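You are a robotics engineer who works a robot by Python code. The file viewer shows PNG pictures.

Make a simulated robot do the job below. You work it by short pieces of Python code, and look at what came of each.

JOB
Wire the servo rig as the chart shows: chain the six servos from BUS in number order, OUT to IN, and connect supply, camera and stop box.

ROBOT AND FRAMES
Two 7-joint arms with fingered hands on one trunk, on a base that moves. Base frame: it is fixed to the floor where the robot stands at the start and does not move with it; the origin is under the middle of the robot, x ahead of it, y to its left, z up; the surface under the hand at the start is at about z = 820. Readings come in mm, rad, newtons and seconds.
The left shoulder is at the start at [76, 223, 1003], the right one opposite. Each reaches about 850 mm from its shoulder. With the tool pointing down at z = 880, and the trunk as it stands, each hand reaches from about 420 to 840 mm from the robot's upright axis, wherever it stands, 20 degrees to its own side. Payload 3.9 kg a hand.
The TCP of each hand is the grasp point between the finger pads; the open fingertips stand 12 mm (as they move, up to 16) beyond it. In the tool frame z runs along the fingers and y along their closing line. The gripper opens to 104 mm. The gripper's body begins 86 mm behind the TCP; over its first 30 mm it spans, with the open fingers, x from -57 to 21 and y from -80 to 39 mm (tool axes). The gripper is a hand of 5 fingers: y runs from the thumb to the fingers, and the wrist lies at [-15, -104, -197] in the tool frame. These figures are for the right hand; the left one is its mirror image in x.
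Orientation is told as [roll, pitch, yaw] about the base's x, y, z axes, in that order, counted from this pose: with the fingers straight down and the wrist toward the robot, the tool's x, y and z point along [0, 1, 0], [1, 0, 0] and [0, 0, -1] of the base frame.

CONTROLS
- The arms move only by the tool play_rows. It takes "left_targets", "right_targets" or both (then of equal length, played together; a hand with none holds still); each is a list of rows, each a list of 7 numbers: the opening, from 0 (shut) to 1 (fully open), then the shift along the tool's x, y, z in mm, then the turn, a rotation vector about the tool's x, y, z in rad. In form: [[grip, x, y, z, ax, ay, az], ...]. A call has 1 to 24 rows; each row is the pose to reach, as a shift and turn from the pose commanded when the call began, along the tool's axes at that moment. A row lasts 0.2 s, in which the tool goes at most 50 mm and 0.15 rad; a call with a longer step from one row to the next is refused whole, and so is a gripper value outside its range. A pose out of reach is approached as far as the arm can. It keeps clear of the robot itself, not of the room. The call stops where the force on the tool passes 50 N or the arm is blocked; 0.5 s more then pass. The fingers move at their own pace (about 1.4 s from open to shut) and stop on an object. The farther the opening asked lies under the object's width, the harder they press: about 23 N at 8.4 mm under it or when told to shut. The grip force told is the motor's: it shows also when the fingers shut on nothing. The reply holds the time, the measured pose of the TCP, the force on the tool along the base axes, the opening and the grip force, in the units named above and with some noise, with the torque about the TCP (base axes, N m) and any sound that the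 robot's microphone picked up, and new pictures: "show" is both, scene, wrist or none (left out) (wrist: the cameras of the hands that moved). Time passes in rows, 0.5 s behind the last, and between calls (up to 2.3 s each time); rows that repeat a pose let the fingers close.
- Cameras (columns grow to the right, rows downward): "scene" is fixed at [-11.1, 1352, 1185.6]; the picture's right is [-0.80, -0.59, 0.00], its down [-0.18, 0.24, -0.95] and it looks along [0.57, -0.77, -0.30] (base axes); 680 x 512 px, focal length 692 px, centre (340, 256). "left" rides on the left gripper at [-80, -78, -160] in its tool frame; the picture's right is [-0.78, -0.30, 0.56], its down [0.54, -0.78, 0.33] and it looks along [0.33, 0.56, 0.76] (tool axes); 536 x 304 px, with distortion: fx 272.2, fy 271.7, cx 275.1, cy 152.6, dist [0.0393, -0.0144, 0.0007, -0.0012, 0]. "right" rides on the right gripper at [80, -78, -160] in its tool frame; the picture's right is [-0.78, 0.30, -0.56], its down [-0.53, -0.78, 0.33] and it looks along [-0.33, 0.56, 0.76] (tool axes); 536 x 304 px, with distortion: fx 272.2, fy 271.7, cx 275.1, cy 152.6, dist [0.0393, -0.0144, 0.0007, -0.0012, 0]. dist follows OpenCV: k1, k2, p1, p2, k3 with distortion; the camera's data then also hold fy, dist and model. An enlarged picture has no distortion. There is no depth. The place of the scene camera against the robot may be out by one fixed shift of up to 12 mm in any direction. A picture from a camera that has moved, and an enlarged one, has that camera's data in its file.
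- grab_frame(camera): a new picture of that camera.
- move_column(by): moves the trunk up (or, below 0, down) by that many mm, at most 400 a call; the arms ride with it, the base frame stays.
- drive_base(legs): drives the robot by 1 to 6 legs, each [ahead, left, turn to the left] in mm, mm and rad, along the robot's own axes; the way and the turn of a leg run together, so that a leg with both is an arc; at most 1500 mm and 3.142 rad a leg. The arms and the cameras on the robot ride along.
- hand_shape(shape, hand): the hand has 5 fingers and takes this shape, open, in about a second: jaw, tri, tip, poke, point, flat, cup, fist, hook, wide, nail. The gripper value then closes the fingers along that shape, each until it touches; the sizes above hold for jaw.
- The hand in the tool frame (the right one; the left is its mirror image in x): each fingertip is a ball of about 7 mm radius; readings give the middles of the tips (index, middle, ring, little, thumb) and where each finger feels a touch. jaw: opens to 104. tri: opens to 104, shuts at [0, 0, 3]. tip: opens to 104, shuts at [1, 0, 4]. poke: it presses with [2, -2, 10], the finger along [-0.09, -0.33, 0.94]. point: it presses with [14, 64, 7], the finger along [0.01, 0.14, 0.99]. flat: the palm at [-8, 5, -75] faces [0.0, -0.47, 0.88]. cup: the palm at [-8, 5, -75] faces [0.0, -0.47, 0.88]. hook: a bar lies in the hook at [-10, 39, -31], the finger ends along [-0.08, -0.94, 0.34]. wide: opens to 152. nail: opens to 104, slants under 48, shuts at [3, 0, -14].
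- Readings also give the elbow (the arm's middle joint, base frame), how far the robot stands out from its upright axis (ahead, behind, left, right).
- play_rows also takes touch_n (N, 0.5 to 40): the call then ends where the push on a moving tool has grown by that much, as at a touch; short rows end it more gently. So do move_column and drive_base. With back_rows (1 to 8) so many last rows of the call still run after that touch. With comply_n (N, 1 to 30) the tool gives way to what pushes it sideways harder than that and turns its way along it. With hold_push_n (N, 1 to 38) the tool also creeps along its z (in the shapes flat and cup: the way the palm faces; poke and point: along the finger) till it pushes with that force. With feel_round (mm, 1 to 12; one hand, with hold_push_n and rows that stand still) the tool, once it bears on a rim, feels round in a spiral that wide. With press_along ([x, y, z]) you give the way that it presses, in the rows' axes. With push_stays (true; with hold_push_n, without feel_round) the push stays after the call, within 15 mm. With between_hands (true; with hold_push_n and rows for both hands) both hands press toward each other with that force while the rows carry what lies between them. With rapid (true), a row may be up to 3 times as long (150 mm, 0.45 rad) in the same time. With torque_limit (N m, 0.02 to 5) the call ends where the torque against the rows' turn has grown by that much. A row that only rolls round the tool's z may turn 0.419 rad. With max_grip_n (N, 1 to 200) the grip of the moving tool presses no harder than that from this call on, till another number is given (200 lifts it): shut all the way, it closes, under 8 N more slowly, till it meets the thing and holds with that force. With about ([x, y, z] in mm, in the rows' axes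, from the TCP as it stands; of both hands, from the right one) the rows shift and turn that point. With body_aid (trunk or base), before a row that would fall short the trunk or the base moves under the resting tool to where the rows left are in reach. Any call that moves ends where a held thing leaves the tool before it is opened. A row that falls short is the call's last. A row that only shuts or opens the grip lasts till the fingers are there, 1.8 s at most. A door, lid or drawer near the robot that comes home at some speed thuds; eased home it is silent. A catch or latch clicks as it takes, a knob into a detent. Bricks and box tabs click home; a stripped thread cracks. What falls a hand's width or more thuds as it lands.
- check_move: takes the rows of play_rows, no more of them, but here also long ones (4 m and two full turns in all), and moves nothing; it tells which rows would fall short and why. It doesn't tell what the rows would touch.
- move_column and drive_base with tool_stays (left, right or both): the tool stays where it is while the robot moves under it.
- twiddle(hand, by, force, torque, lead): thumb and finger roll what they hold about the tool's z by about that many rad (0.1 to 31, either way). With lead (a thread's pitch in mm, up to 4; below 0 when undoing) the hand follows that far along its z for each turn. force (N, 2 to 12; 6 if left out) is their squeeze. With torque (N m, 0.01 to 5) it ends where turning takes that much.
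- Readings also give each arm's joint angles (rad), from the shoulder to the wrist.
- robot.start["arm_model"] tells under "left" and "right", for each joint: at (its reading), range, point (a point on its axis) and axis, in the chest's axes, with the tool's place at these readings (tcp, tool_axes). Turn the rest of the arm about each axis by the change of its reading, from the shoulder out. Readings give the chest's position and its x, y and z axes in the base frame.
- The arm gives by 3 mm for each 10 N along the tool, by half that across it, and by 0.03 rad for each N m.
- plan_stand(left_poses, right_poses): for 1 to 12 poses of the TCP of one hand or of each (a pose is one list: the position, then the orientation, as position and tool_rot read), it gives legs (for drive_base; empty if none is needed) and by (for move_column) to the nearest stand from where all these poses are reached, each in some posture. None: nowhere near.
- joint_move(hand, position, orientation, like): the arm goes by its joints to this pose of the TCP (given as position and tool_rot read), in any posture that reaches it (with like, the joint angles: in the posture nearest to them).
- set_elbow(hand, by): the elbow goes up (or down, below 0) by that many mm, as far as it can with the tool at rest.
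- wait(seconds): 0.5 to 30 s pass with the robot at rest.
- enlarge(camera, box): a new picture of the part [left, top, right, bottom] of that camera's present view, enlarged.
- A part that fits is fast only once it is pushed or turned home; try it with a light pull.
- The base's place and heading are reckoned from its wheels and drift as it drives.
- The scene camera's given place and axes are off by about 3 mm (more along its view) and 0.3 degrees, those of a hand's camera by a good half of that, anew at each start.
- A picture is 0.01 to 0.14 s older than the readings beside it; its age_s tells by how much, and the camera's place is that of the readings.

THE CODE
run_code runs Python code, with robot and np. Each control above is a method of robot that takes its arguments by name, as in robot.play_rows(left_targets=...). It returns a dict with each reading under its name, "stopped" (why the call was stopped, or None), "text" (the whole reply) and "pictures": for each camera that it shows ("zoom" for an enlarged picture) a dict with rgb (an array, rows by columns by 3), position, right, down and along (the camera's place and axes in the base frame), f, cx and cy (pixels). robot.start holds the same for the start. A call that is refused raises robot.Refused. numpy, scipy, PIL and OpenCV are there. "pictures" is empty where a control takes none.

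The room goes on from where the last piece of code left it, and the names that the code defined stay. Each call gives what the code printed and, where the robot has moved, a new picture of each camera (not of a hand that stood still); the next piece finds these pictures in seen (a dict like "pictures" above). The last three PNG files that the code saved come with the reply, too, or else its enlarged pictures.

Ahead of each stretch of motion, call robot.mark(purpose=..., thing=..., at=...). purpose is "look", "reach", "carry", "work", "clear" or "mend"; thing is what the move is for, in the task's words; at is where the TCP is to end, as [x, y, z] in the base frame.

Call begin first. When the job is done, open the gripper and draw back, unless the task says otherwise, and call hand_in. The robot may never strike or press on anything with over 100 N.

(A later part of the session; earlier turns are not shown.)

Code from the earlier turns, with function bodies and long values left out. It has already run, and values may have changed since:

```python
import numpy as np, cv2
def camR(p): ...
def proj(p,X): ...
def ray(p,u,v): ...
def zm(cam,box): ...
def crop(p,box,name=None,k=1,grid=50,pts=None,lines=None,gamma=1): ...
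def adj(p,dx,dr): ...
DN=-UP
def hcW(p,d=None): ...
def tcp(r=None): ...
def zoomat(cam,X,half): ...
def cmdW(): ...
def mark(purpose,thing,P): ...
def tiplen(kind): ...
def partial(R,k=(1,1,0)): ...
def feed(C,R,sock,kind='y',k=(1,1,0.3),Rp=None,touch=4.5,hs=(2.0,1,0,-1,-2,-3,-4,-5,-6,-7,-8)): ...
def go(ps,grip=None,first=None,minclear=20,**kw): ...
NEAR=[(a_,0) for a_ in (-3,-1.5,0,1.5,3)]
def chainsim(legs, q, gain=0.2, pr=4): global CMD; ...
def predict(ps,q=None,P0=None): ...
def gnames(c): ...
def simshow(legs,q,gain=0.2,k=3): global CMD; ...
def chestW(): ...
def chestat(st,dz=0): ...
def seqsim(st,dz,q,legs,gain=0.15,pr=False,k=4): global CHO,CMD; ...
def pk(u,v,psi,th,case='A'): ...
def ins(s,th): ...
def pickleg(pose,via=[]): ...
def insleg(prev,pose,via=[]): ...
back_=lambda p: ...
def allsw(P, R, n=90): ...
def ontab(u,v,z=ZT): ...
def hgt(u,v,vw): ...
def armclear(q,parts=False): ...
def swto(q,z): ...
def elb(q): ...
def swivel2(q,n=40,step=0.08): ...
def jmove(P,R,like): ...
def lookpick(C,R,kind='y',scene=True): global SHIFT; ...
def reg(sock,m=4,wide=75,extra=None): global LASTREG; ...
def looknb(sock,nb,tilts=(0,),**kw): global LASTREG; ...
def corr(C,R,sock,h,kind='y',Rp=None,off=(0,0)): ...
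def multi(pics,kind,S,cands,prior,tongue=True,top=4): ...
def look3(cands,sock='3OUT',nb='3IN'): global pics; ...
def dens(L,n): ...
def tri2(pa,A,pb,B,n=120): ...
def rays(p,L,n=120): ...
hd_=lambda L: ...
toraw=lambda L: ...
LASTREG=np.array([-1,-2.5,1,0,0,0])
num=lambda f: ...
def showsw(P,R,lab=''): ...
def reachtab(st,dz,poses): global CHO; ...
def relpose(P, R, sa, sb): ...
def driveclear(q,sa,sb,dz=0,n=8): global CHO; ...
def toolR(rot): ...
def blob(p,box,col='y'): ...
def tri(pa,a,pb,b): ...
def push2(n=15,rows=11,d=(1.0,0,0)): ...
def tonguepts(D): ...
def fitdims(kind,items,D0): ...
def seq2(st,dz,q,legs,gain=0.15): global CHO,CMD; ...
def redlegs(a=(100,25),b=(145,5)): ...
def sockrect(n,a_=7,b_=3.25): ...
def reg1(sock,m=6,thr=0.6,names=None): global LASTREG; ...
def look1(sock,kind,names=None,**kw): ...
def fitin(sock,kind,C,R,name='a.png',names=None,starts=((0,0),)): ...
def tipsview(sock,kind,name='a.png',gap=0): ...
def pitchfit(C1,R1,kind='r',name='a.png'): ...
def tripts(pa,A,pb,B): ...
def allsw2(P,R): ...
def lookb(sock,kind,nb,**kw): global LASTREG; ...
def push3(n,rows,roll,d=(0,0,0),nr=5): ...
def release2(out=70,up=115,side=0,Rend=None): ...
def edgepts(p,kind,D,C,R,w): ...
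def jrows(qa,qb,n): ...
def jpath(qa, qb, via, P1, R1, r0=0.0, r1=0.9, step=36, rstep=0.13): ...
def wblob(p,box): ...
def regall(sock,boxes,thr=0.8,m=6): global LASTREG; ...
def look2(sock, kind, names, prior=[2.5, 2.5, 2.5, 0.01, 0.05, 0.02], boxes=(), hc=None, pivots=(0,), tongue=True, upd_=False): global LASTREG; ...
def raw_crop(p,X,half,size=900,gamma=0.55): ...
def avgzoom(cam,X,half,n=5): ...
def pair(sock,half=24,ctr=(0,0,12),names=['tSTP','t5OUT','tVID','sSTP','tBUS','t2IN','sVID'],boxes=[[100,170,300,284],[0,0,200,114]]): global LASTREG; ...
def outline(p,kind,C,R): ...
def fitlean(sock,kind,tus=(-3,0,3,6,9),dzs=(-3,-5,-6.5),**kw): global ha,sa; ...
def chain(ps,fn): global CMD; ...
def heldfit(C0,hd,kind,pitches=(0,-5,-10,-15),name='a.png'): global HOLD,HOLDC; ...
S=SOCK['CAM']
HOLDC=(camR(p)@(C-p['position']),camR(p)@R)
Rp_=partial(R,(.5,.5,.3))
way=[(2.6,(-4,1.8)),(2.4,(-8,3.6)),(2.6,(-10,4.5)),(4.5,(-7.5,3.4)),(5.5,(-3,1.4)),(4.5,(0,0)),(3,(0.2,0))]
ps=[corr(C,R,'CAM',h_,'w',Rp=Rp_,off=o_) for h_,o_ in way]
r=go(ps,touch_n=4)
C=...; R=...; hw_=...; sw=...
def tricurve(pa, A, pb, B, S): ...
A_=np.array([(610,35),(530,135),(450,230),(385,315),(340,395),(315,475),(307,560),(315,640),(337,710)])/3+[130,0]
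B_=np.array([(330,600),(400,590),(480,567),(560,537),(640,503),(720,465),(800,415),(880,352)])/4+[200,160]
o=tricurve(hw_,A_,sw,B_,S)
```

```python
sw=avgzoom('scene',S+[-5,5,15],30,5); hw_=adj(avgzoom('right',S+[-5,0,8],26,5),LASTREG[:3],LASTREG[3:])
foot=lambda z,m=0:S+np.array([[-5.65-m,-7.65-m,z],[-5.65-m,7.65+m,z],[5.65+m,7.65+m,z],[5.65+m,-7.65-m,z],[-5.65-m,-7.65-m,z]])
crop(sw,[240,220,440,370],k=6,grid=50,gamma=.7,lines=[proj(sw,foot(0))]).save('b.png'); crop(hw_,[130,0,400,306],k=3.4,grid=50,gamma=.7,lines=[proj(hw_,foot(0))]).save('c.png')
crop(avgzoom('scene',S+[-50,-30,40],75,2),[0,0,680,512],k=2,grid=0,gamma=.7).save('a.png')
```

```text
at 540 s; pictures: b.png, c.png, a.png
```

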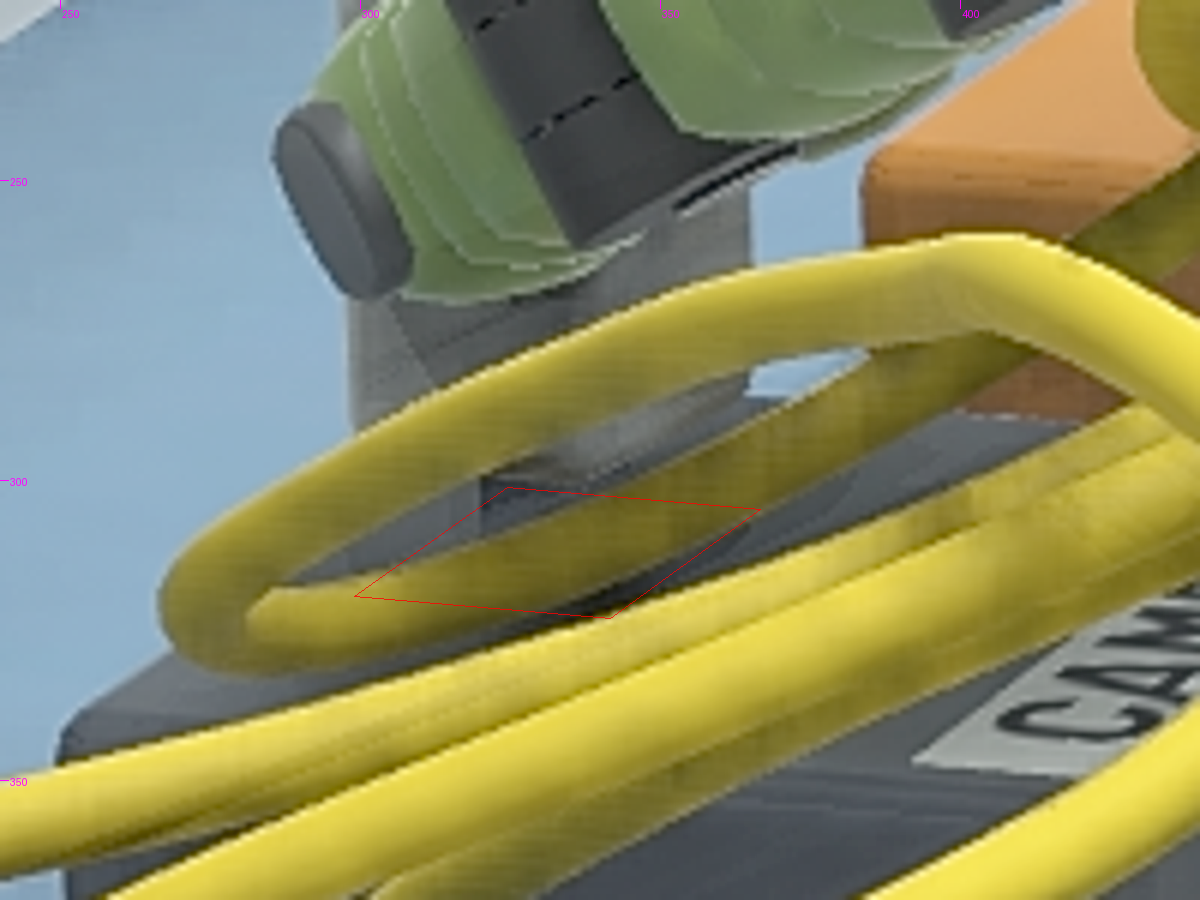

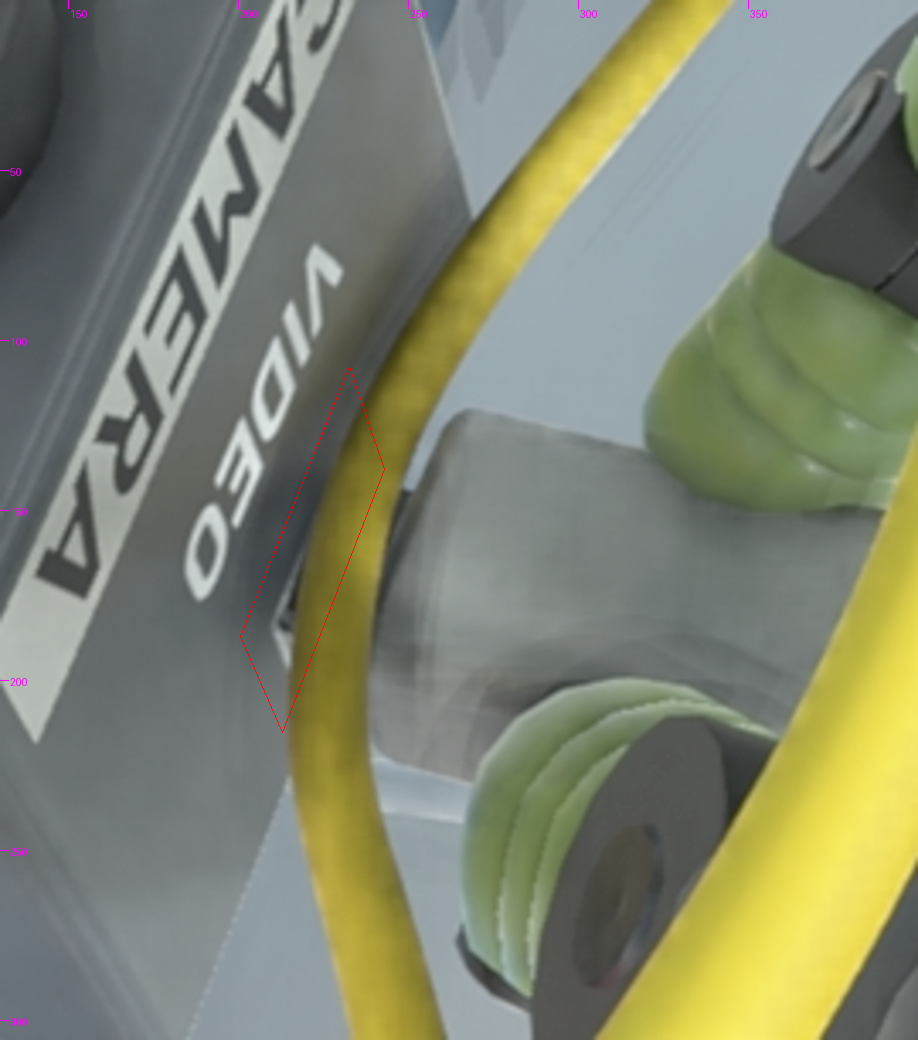

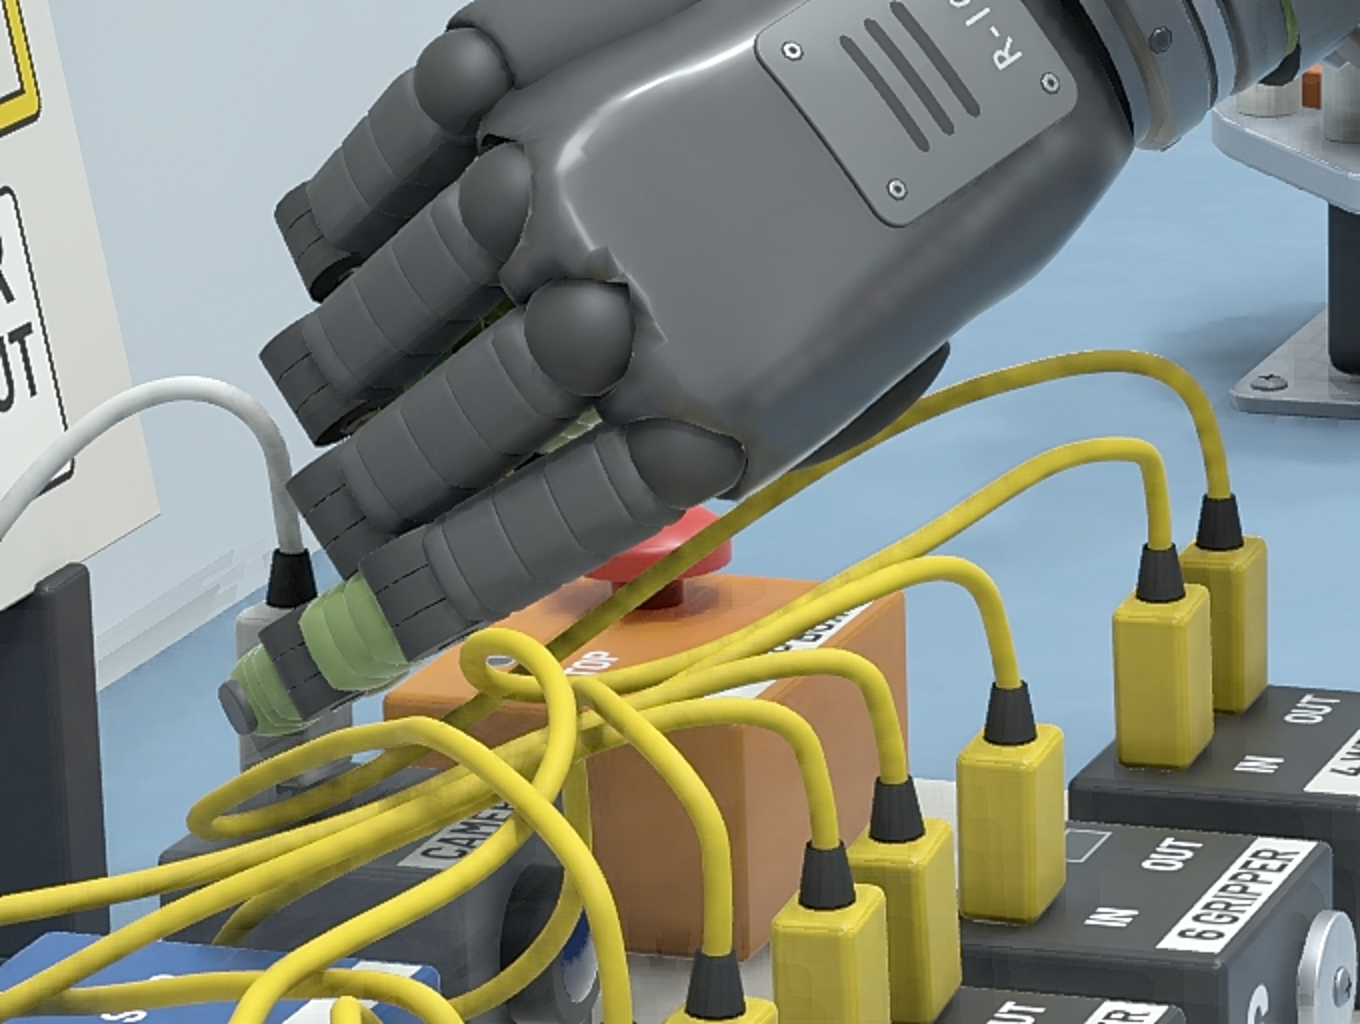

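```python
mark('mend','yellow strand caught under the white plug at CAMERA VIDEO',tcp()[0]+[15,-5,4.5])
Pc,Rc=cmdW()
ps=[(Pc+np.array(d_,float),Rc) for d_ in [(0.5,0.3,2.5),(1,0.3,4.5),(4,-1,4.6),(9,-3,4.4),(13.5,-4.5,4),(16,-5,3.6)]]
r=go(ps)
sw=avgzoom('scene',S+[-5,5,15],30,4); hw_=adj(avgzoom('right',S+[-5,0,14],40,4),LASTREG[:3],LASTREG[3:])
crop(sw,[170,140,470,380],k=4,grid=50,gamma=.7,lines=[proj(sw,foot(0))]).save('b.png'); crop(hw_,[130,0,400,306],k=3,grid=50,gamma=.7,lines=[proj(hw_,foot(0))]).save('c.png')
```

```text
rows 6 arm clearance 50 joint margin 0.62 lowest elbow 1041 end q [ 1.52  0.85 -1.37  0.93  2.24 -0.75 -2.07] [ 425.  242. 1041.]
t 542.0 stop: None | W [874.48 377.05 900.2 ] err [-0.05  1.15 -0.8 ] [-0.05  0.23  0.06] F [0.24 0.66 0.2 ] w 9.3 g 10.4 q [1.515, 0.848, -1.356, 0.932, 2.232, -0.756, -2.068] elb [ 425.  245. 1042.]
    right_touch : [[0.5, 9.2, 4.4], None, None, None, [1.3, -5.9, 2.7]]
    right joints allow a turn about the tool's z of : [6.283, -1.92]
    stops so far : 2
at 542 s; pictures: scene, right, b.png, c.png
```

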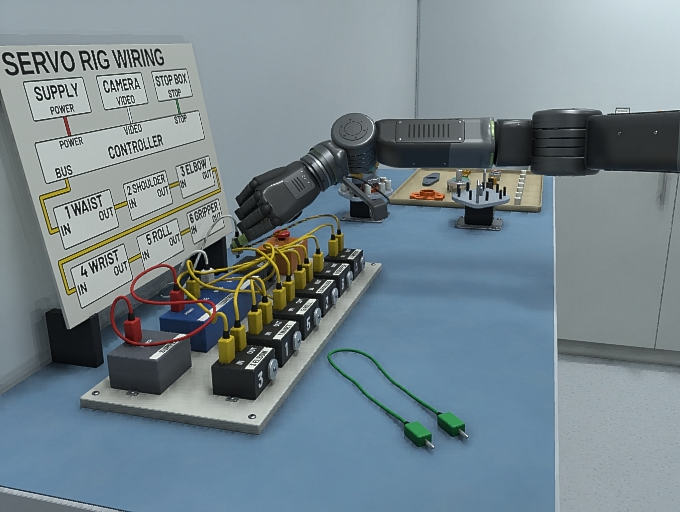

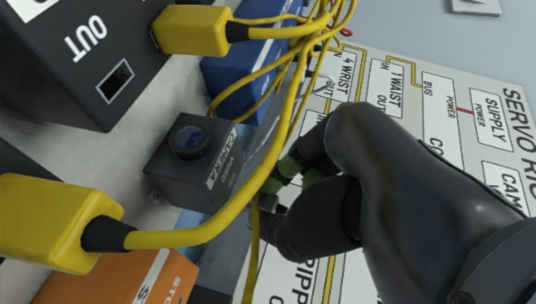

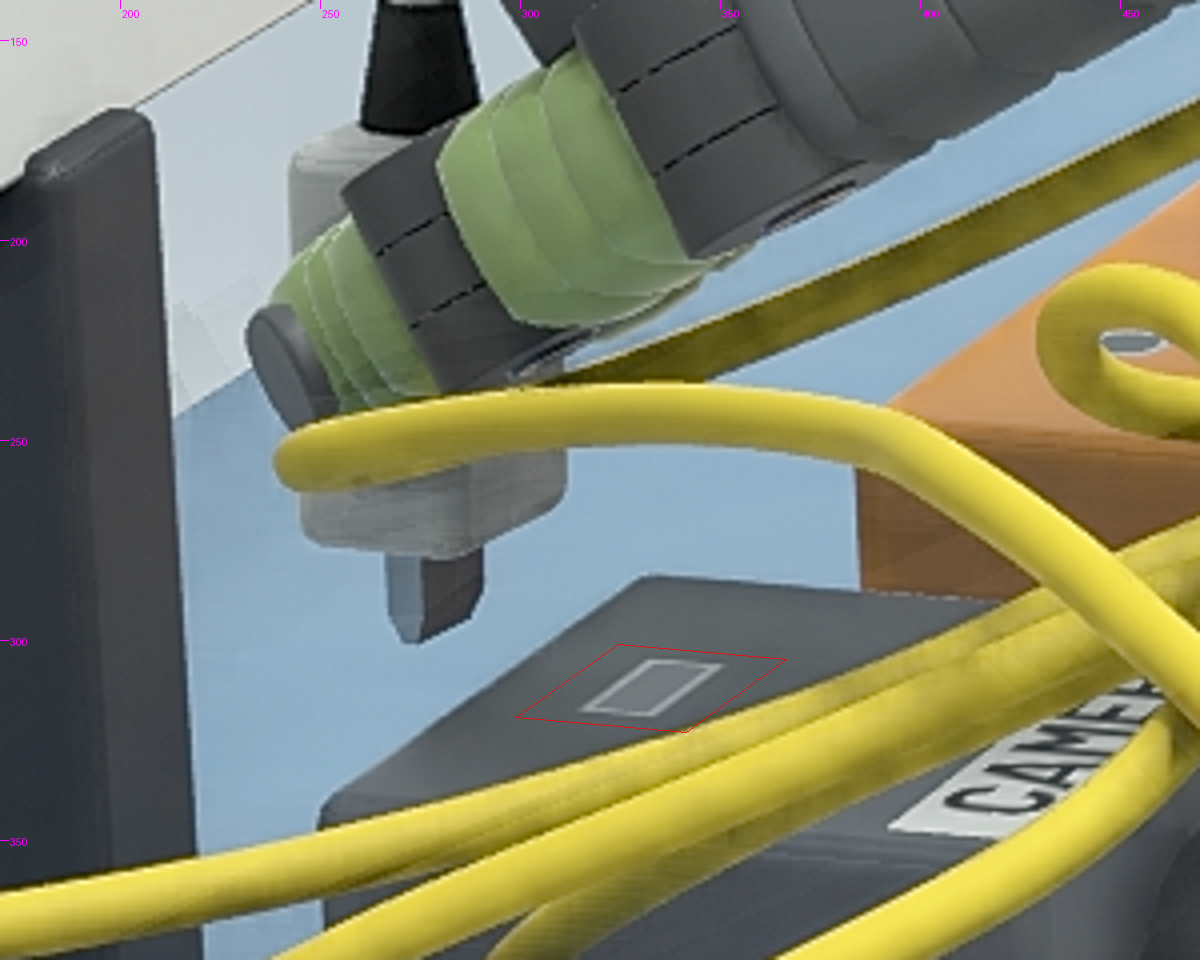

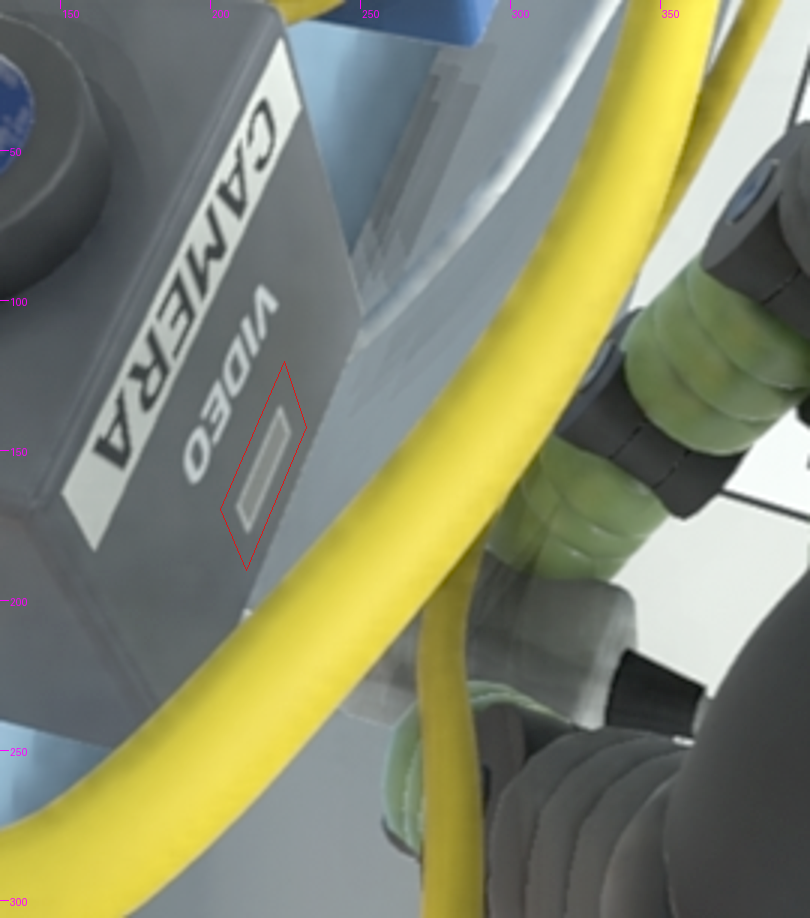

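```python
p=adj(zoomat('right',S+[8,-2,16],34),LASTREG[:3],LASTREG[3:]); C,R=p['position']+camR(p).T@HOLDC[0],camR(p).T@HOLDC[1]
C,R,pics,inf=look1('CAM','w',prior=[2,2,2,.02,.04,.03],starts=NEAR)
tip=C+R[:,0]*tiplen('w')-S
if abs(tip[0]-15)<3 and 0<tip[2]<4.5:
    Rp_=partial(R,(.5,.5,.3))
    way=[(3.6,(13,-3.5)),(3.8,(9,-2.4)),(3.6,(4.5,-1.2)),(3.2,(1.2,-.3)),(2.8,(0,0))]
    mark('carry','white camera cable plug to CAMERA VIDEO',corr(C,R,'CAM',0,'w',Rp=Rp_)[0])
    r=go([corr(C,R,'CAM',h_,'w',Rp=Rp_,off=o_) for h_,o_ in way],touch_n=4)
    C,R,pics,inf=look1('CAM','w',prior=[2,2,2,.02,.04,.03],starts=NEAR)
```

```text
[('tCAM', array([-0.12, -0.21]), 0.93)]
shifts [[-0.04, 0.12, 0.07]]
  score 79 tip [16.27 -5.08  1.08] turn [0.25 0.2  1.26] [45, 75, 6, 10] (0.23, 0.58)
  score 76 tip [16.42 -4.96  1.02] turn [-0.33  0.07  0.43] [46, 75, 8, 11] (0.25, 0.54)
  score 65 tip [14.15 -5.43  1.14] turn [ 0.52 -5.99 -0.76] [46, 63, 8, 5] (0.25, 0.53)
held [ 2.9  -1.09  6.62] [-178.67  -39.13   -2.02]
rows 5 arm clearance 53 joint margin 0.64 lowest elbow 1041 end q [ 1.52  0.91 -1.38  1.05  2.21 -0.72 -2.01] [ 413.  228. 1042.]
t 543.6 stop: None | W [858.09 380.85 902.6 ] err [-0.16 -1.2   0.67] [-0.23  0.36  0.03] F [ 0.59 -0.43 -0.7 ] w 9.3 g 10.6 q [1.515, 0.906, -1.372, 1.047, 2.201, -0.728, -2.002] elb [ 413.  229. 1045.]
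    right_touch : [[1.1, 8.7, 4.1], None, None, None, [1.2, -7.2, 2.7]]
    right joints allow a turn about the tool's z of : [6.283, -2.094]
    stops so far : 2
[('sCAM', array([ 0.82, -0.3 ]), 0.65), ('tCAM', array([ 0.84, -0.19]), 0.93)]
shifts [[-0.3, 0.53, -0.2], [-0.3, 0.44, -0.23]]
  score 90 tip [-0.55 -0.51  3.34] turn [ 0.29 -0.25  0.2 ] [55, 74, 15, 6] (0.24, 0.6)
  score 85 tip [-0.19 -0.27  3.28] turn [-0.38  1.06  0.47] [54, 72, 14, 7] (0.22, 0.58)
  score 84 tip [-0.87 -0.6   3.43] turn [ 0.3  -1.46 -0.04] [54, 73, 15, 6] (0.25, 0.57)
held [ 3.15 -0.34  6.52] [-179.37  -39.14   -1.93]
at 544 s; pictures: scene, right, a.png
```

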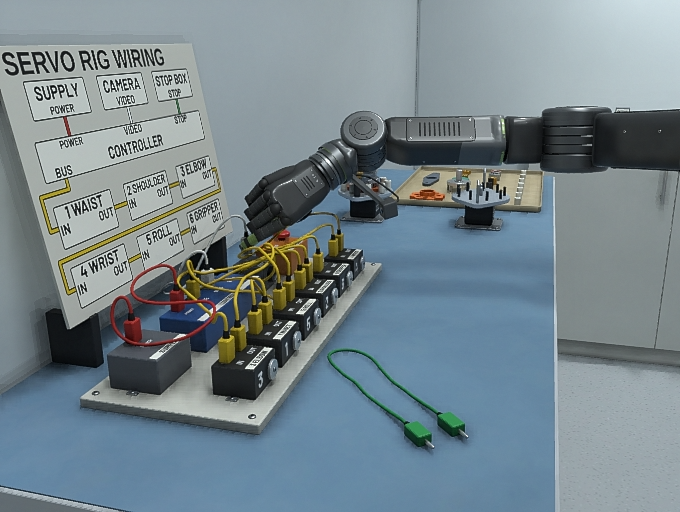

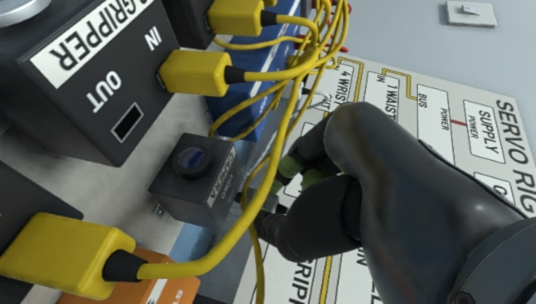

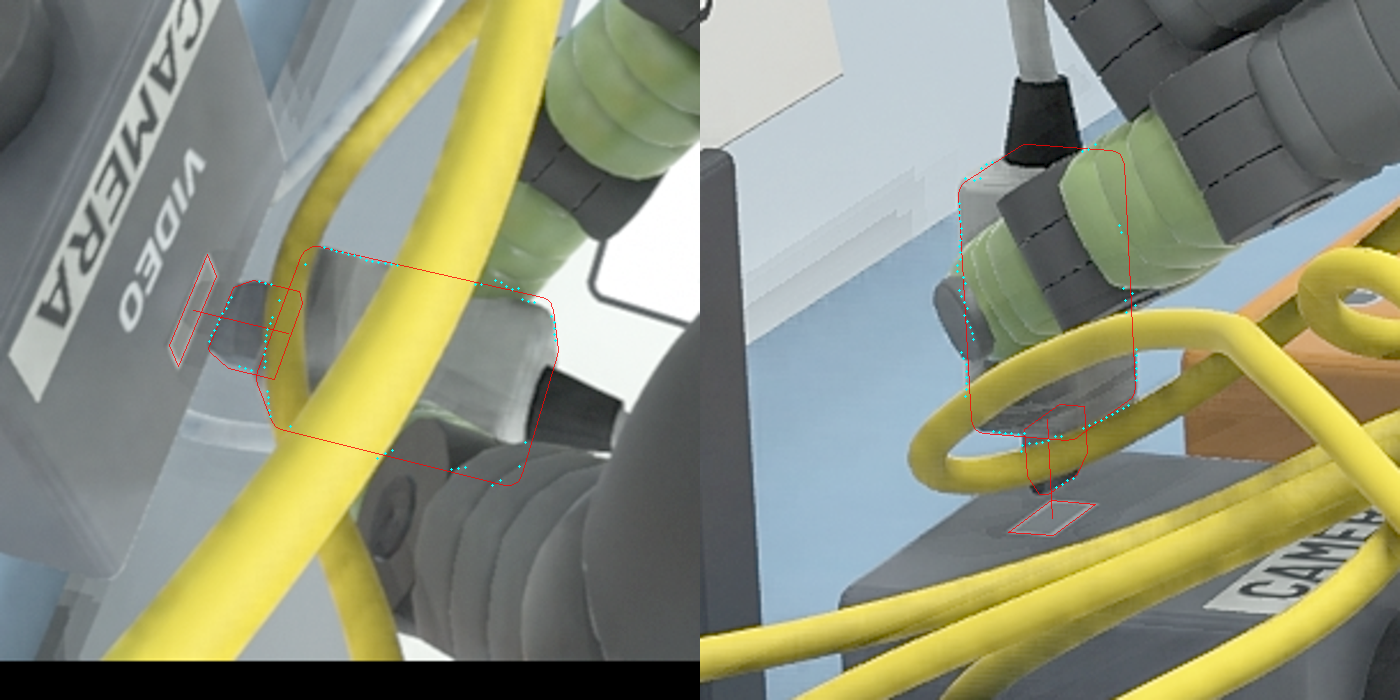

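```python
sw=avgzoom('scene',S+[-5,5,15],30,4); hw_=adj(avgzoom('right',S+[-5,0,14],50,4),LASTREG[:3],LASTREG[3:])
crop(sw,[220,140,560,380],k=4,grid=50,gamma=.7,lines=[proj(sw,foot(0))]).save('b.png'); crop(hw_,[130,0,400,306],k=3.4,grid=50,gamma=.7,lines=[proj(hw_,foot(0))]).save('c.png')
hb=hcW(robot.grab_frame(camera='right')['pictures']['right']); hz=hcW(zm('right',[180,120,400,304])); crop(hz,[0,0,hz['rgb'].shape[1],hz['rgb'].shape[0]],k=2.2,grid=50,gamma=.6).save('a.png'); print(hz['rgb'].shape)
```

```text
(306, 536, 3)
at 544 s; pictures: b.png, c.png, a.png
```

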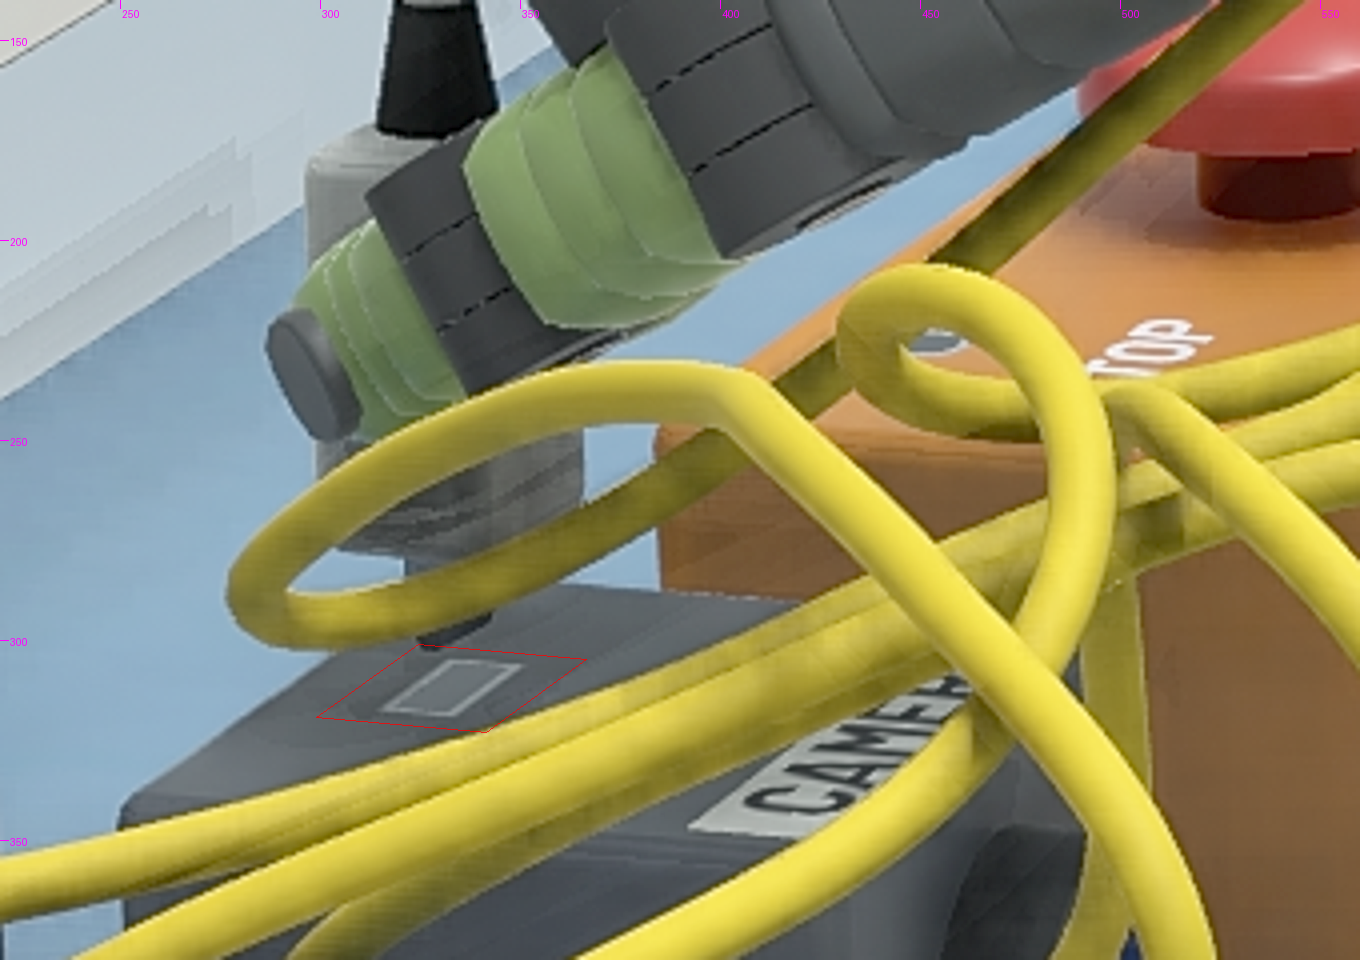

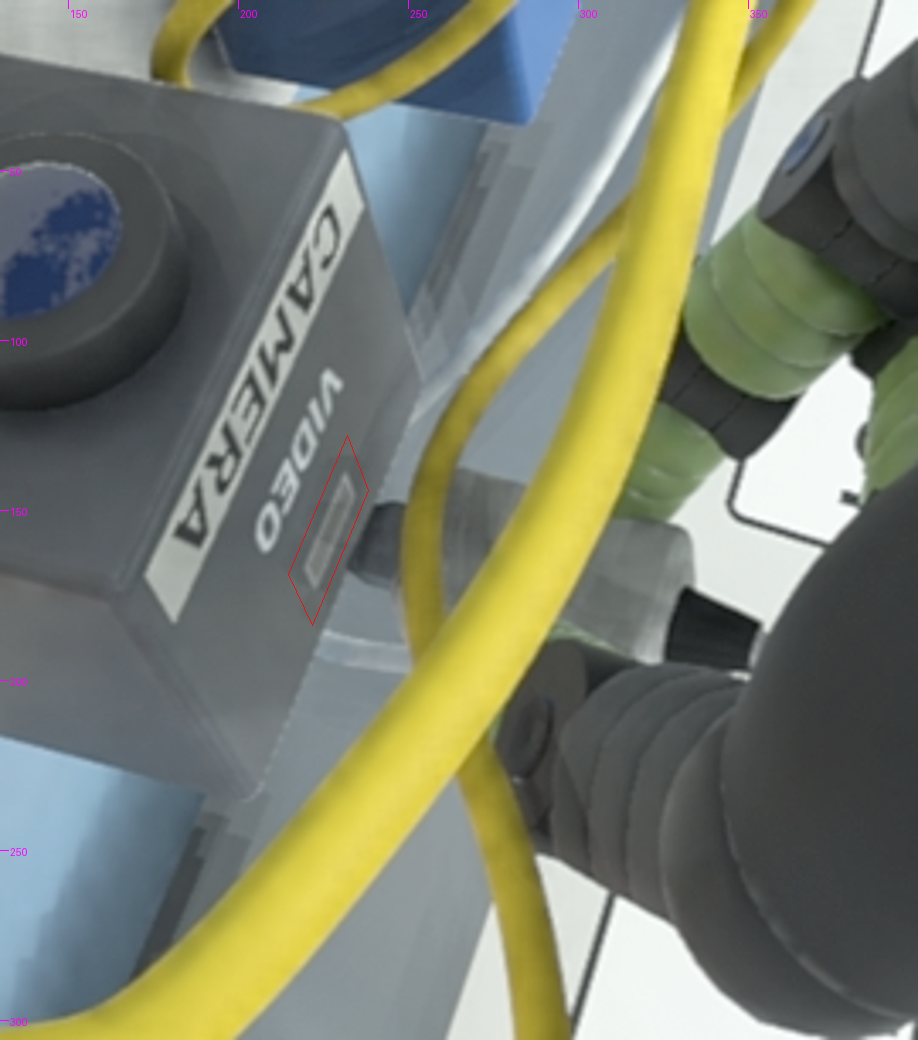

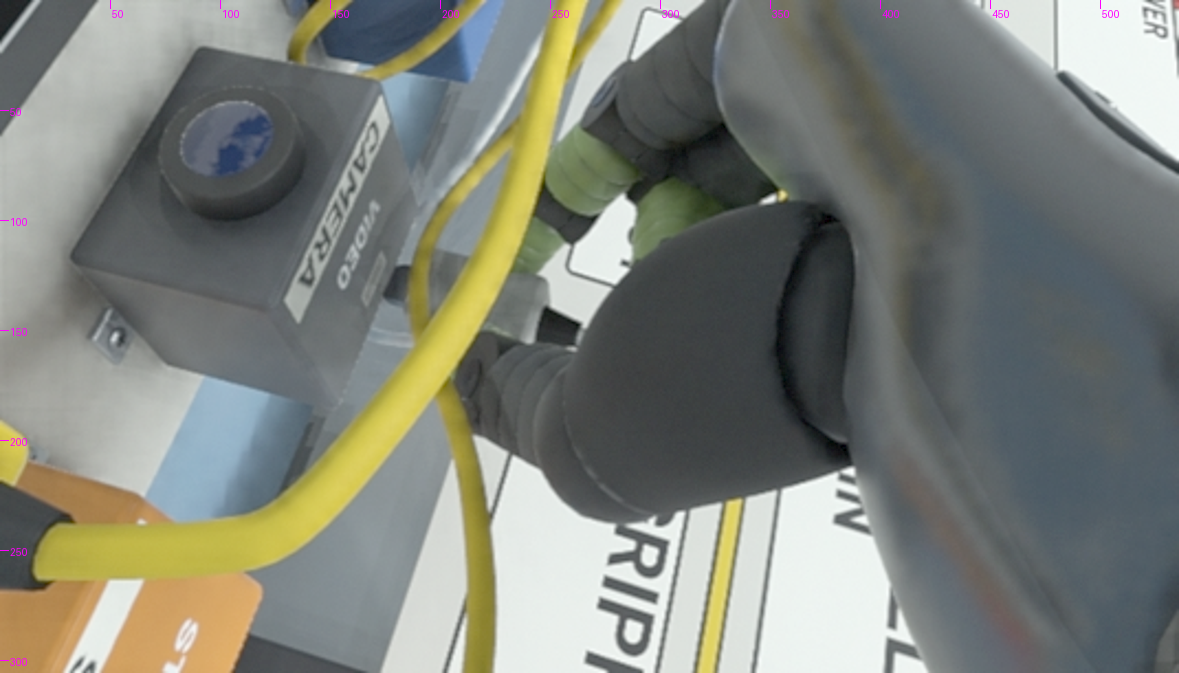

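```python
A_=np.array([(620,232),(560,290),(500,352),(460,410),(435,470),(422,530),(423,590),(432,650),(480,760),(510,850),(535,950),(545,1030)])/3.4+[130,0]
B_=np.array([(290,620),(350,620),(420,605),(490,577),(560,543),(630,505),(700,466),(805,378),(965,245),(1100,135),(1240,25)])/4+[220,140]
o=tricurve(hw_,A_,sw,B_,S); print(o[::2].round(1))
print('corner',(C+R@np.array([12.6,-7.65,5.65])-S).round(1))
for x in A_[2:7]:
    d_=ray(hw_,*x); print([ (hw_['position']+d_*((S[0]+uu-hw_['position'][0])/d_[0])-S).round(1).tolist() for uu in (-13,-10,-7,-4)])
for x in B_[1:6]:
    d_=ray(sw,*x); print('scene',[ (sw['position']+d_*((S[1]+vv-sw['position'][1])/d_[1])-S).round(1).tolist() for vv in (0,7,14,21)])
```

```text
[[-30.2  20.9  25.9]
 [-28.6  20.   24.5]
 [-27.   19.1  23.1]
 [-24.9  18.4  21.6]
 [-22.2  18.   19.9]
 [ -3.1  27.4  13. ]
 [ -3.4  26.1  12.6]
 [ -3.8  24.8  12.2]
 [ -4.1  23.5  11.8]
 [ -4.4  22.2  11.5]
 [ -5.5  20.5  11.5]
 [ -0.7  10.    7.9]
 [  1.3   9.7   7.3]
 [  2.8   9.2   6.9]
 [  3.8   8.4   6.6]
 [  5.1   7.8   6.3]
 [  6.6   7.2   6. ]
 [-12.4  -2.4  12.6]
 [-15.3  -5.8  14.3]
 [-16.7  -8.5  15.6]
 [-17.7 -10.9  16.6]
 [-19.1 -13.4  18. ]
 [-20.6 -15.8  19.4]
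 [-22.4 -18.1  21. ]
 [-24.2 -20.4  22.7]
 [-26.3 -22.6  24.6]
 [-28.7 -24.8  26.7]
 [-30.9 -26.9  28.6]
 [-32.7 -28.8  30.2]
 [-34.7 -30.8  31.9]
 [-36.2 -32.6  33.2]
 [-37.8 -34.4  34.6]]
corner [-6.1  7.2 10. ]
[[-13.0, 16.1, 13.9], [-10.0, 17.8, 12.9], [-7.0, 19.5, 11.9], [-4.0, 21.1, 10.9]]
[[-13.0, 9.2, 12.3], [-10.0, 10.7, 11.3], [-7.0, 12.3, 10.2], [-4.0, 13.8, 9.2]]
[[-13.0, 2.6, 12.1], [-10.0, 4.0, 11.1], [-7.0, 5.5, 10.1], [-4.0, 6.9, 9.1]]
[[-13.0, -3.5, 13.1], [-10.0, -2.1, 12.1], [-7.0, -0.8, 11.1], [-4.0, 0.5, 10.1]]
[[-13.0, -9.0, 15.2], [-10.0, -7.8, 14.2], [-7.0, -6.6, 13.3], [-4.0, -5.3, 12.3]]
scene [[6.6, 0.0, 3.9], [3.4, 7.0, 6.2], [0.1, 14.0, 8.6], [-3.1, 21.0, 11.0]]
scene [[1.9, 0.0, 5.2], [-1.3, 7.0, 7.6], [-4.5, 14.0, 10.0], [-7.7, 21.0, 12.4]]
scene [[-2.9, 0.0, 7.4], [-6.0, 7.0, 9.8], [-9.2, 14.0, 12.1], [-12.4, 21.0, 14.5]]
scene [[-7.6, 0.0, 10.0], [-10.8, 7.0, 12.3], [-13.9, 14.0, 14.7], [-17.0, 21.0, 17.0]]
scene [[-12.4, 0.0, 12.8], [-15.5, 7.0, 15.1], [-18.6, 14.0, 17.4], [-21.7, 21.0, 19.8]]
at 544 s; pictures: none, as the robot has not moved
```

```python
Rp_=partial(R,(.3,.3,.2))
way=[(3.4,(3,-1)),(2.6,(6,-1.8)),(1.2,(6.5,-1.8)),(0.8,(4,-1)),(0.7,(1.8,-.4)),(0.7,(0.3,0)),(0.6,(0,0))]
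r=go([corr(C,R,'CAM',h_,'w',Rp=Rp_,off=o_) for h_,o_ in way],touch_n=3.5)
C,R,pics,inf=look1('CAM','w',prior=[2,2,2,.02,.04,.03],starts=NEAR)
```

```text
rows 7 arm clearance 51 joint margin 0.65 lowest elbow 1040 end q [ 1.51  0.9  -1.37  1.04  2.2  -0.73 -2.01] [ 413.  228. 1040.]
t 545.8 stop: None | W [857.6  381.56 899.1 ] err [-1.    0.24 -0.76] [ 0.08 -0.5   0.  ] F [-0.2  -0.25 -0.9 ] w 9.3 g 10.8 q [1.501, 0.906, -1.36, 1.052, 2.197, -0.717, -2.009] elb [ 412.  230. 1036.]
    right_touch : [[1.0, 9.0, 3.4], None, None, None, [0.8, -6.9, 3.5]]
    right joints allow a turn about the tool's z of : [6.283, -2.269]
    stops so far : 2
[('tCAM', array([-0.94,  0.27]), 0.93)]
shifts [[0.34, -0.54, 0.24]]
  score 95 tip [-0.04  0.51  0.35] turn [ 0.53 -0.73  0.57] [58, 72, 16, 8] (0.17, 0.62)
  score 93 tip [0.22 0.65 0.34] turn [-0.03 -0.01 -0.3 ] [58, 74, 16, 9] (0.19, 0.59)
  score 85 tip [0.1  0.56 0.28] turn [ 0.64 -0.73 -0.19] [59, 79, 17, 9] (0.27, 0.52)
held [2.1  0.06 7.07] [-178.66  -38.09   -2.43]
at 546 s; pictures: scene, a.png
```

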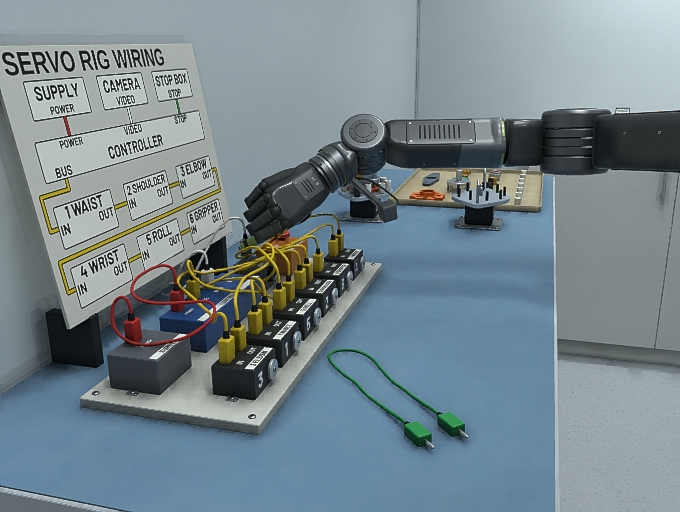

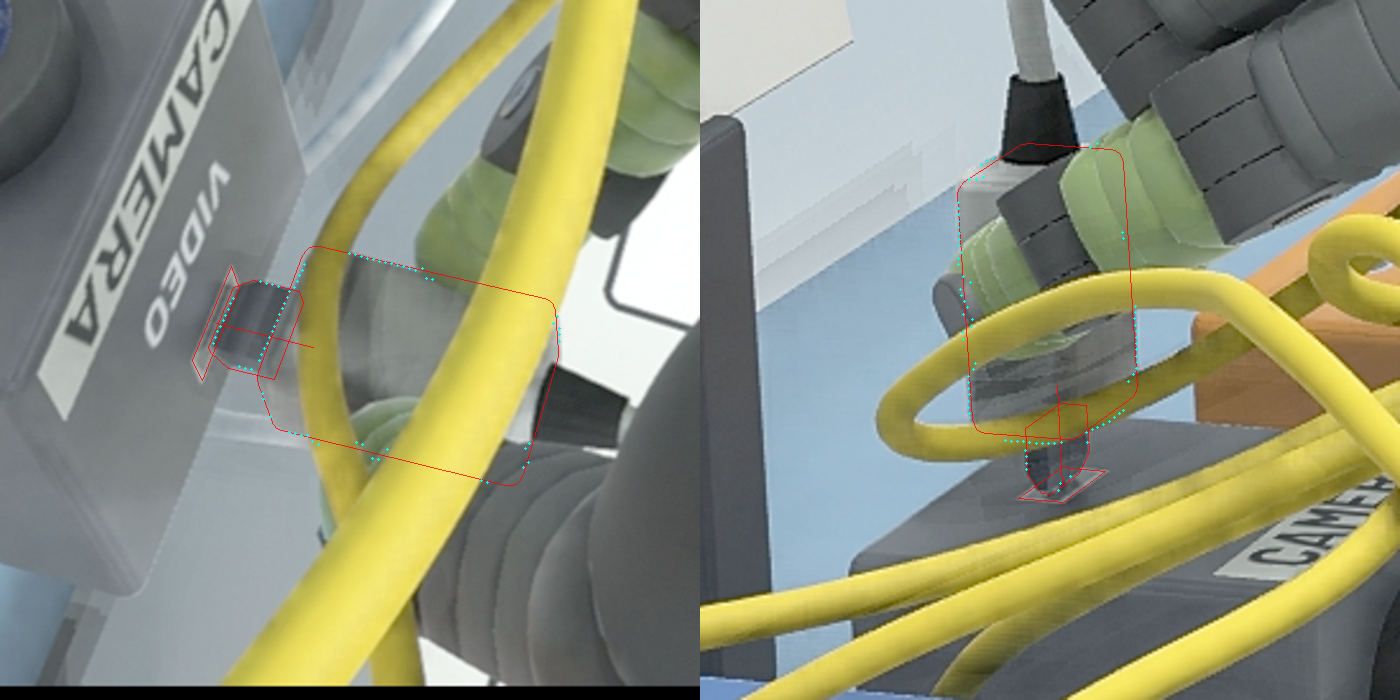

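```python
mark('work','white camera cable plug into CAMERA VIDEO',tcp()[0]+DN*7)
d=feed(C,R,'CAM','w',k=(.5,.5,.3),hs=(-0.5,-1.5,-2.5,-3.5,-4.5,-5.5,-6.5,-7.5,-8.5))
KW=dict(names=['tCAM','sCAM','t6OUT','s6OUT','t6IN'],boxes=[[0,0,220,170]])
if d<-1.2:
    r=push3(11,7,6,(0.6,-0.8,0),nr=4)
C1,R1=fitlean('CAM','w',dzs=(-1.5,-3,-4.5,-6.5),**KW)
```

```text
t 548.0 stop: stopped in row 8 (right hand): the force on the tool changed by as much as was asked; the commanded pose now lies on the row's line, as far along as the tool got | W [857.98 381.42 897.7 ] err [0.5  0.5  7.48] [-0.27  0.36 -0.17] F [-0.18  0.39  2.4 ] w 7.2 g 22.8 q [1.489, 0.902, -1.349, 1.047, 2.199, -0.717, -2.018] elb [ 412.  231. 1038.]
    right_touch : [[0.7, 10.1, 3.9], None, None, None, [-0.2, -5.5, 2.4]]
    right joints allow a turn about the tool's z of : [6.283, -2.269]
    stops so far : 2
    stopped in row 8 (right hand) : the force on the tool changed by as much as was asked; the commanded pose now lies on the row's line, as far along as the tool got
depth by arm -1.0
reg [('tCAM', [-4.2, -2.7]), ('t6IN', [-2.4, -2.7]), ('s6OUT', [-2.7, -1.8]), ('t6OUT', [-2.5, -2.1])] [1.53 0.94 1.42 0.36 1.81 1.7 ] 0.08
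  score 112 tip [ 0.19  1.11 -5.37] turn [-2.7   0.4   0.25] [64, 62, 0, 0] (0.13, 0.89)
  score 108 tip [ 0.47  0.88 -5.35] turn [-1.2   1.61 -0.29] [58, 63, 0, 0] (0.1, 0.89)
  score 107 tip [ 0.29  0.7  -5.41] turn [-0.49  0.77 -0.17] [55, 63, 0, 0] (0.11, 0.91)
  score 106 tip [-0.67  0.42 -3.65] turn [-0.54 -2.83 -1.58] [53, 73, 0, 0] (0.11, 0.84)
index, thumb [array([ 0.2, 13. , 21. ]), array([ -0.8, -10.4,  23. ])]
at 548 s; pictures: scene, a.png
```

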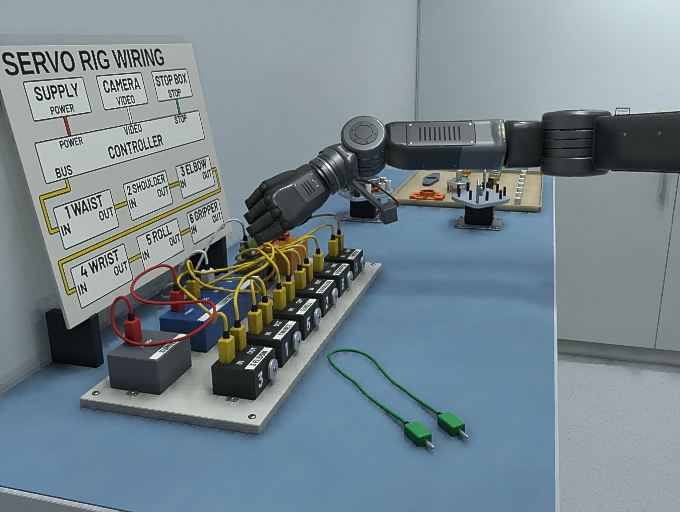

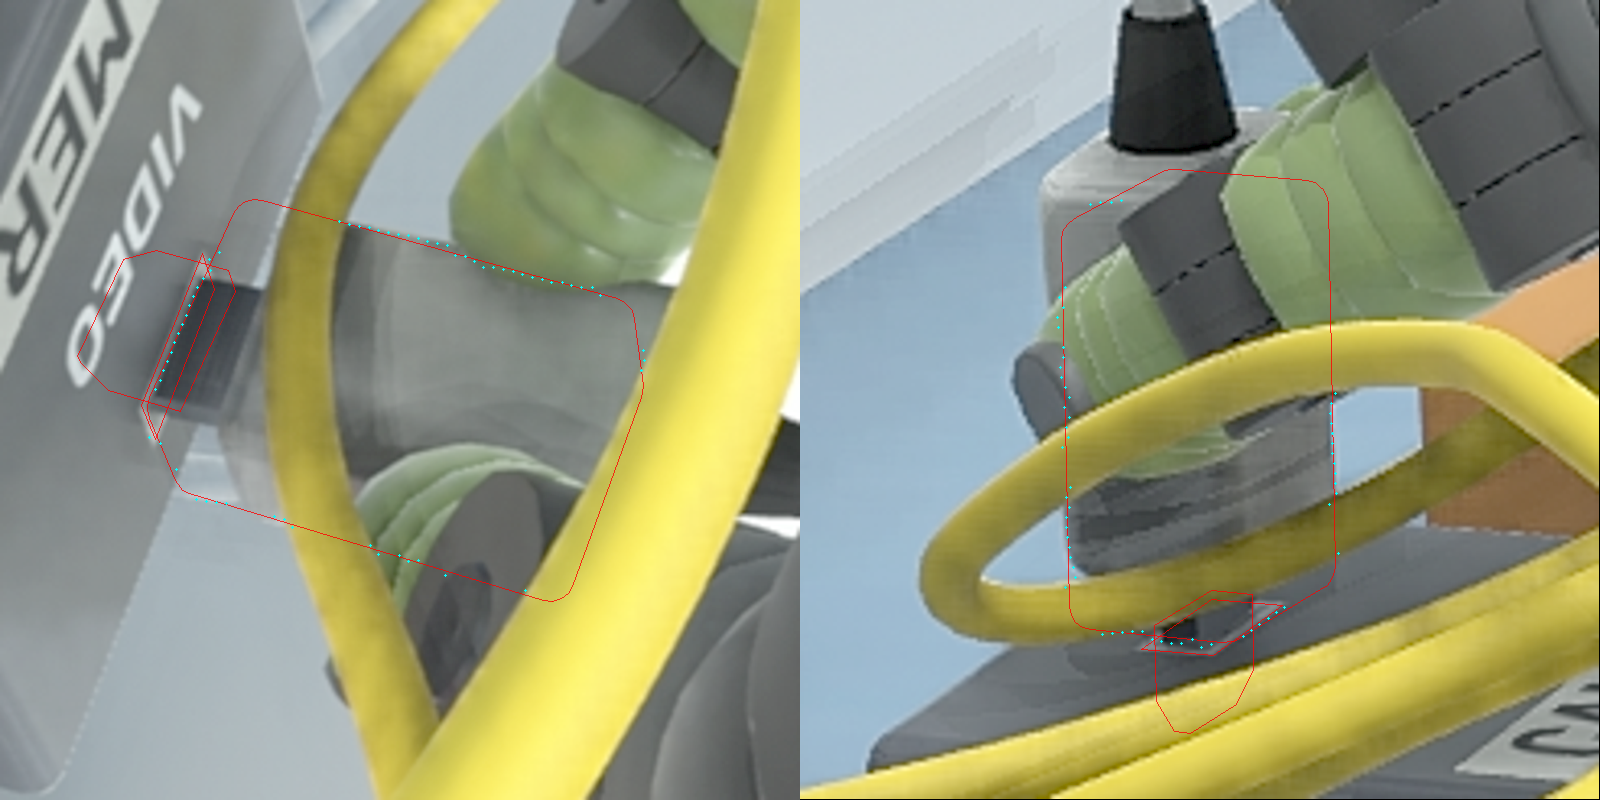

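```python
r=push3(11,7,8,(0.2,-1.5,0),nr=4)
C1,R1=fitlean('CAM','w',tus=(-4,0,4,8),dzs=(-2,-3.2),**KW)
```

```text
t 550.0 stop: None | W [857.63 382.51 892.1 ] err [-0.63  2.67 -5.7 ] [ 0.23 -0.3   0.26] F [-2.42  2.39  7.3 ] w 6.6 g 23.4 q [1.422, 0.927, -1.304, 1.091, 2.248, -0.614, -1.972] elb [ 405.  227. 1028.]
    right_mean force : [-2.11, 0.52, 7.77]
    right_touch : [[0.9, 9.4, 4.4], None, None, None, [-3.9, -5.8, 1.9]]
    right joints allow a turn about the tool's z of : [6.283, -2.443]
    stops so far : 2
[0.8, 13.9, 5.0] [-5.4, -10.4, 2.2]
reg [('tCAM', [-1.2, -2.5]), ('t6IN', [-0.0, -2.6]), ('t6OUT', [-0.1, -2.1])] [-0.8   1.53  0.89  0.16  1.59  0.83] 0.04
  score 110 tip [ 0.43  0.98 -3.07] turn [-0.94  0.76 -1.08] [70, 59, 0, 0] (0.18, 0.85)
  score 107 tip [ 0.37  1.04 -3.17] turn [-0.8   0.28 -0.19] [69, 60, 0, 0] (0.18, 0.83)
  score 107 tip [ 1.04 -0.25 -3.36] turn [ 6.65  1.28 -1.26] [68, 62, 0, 0] (0.11, 0.82)
  score 105 tip [ 1.46  0.07 -3.17] turn [4.11 3.6  0.72] [71, 59, 0, 0] (0.11, 0.81)
index, thumb [array([ 0.8, 15.4, 16.9]), array([ 0.1, -9.6, 20.1])]
at 550 s; pictures: scene, right, a.png
```

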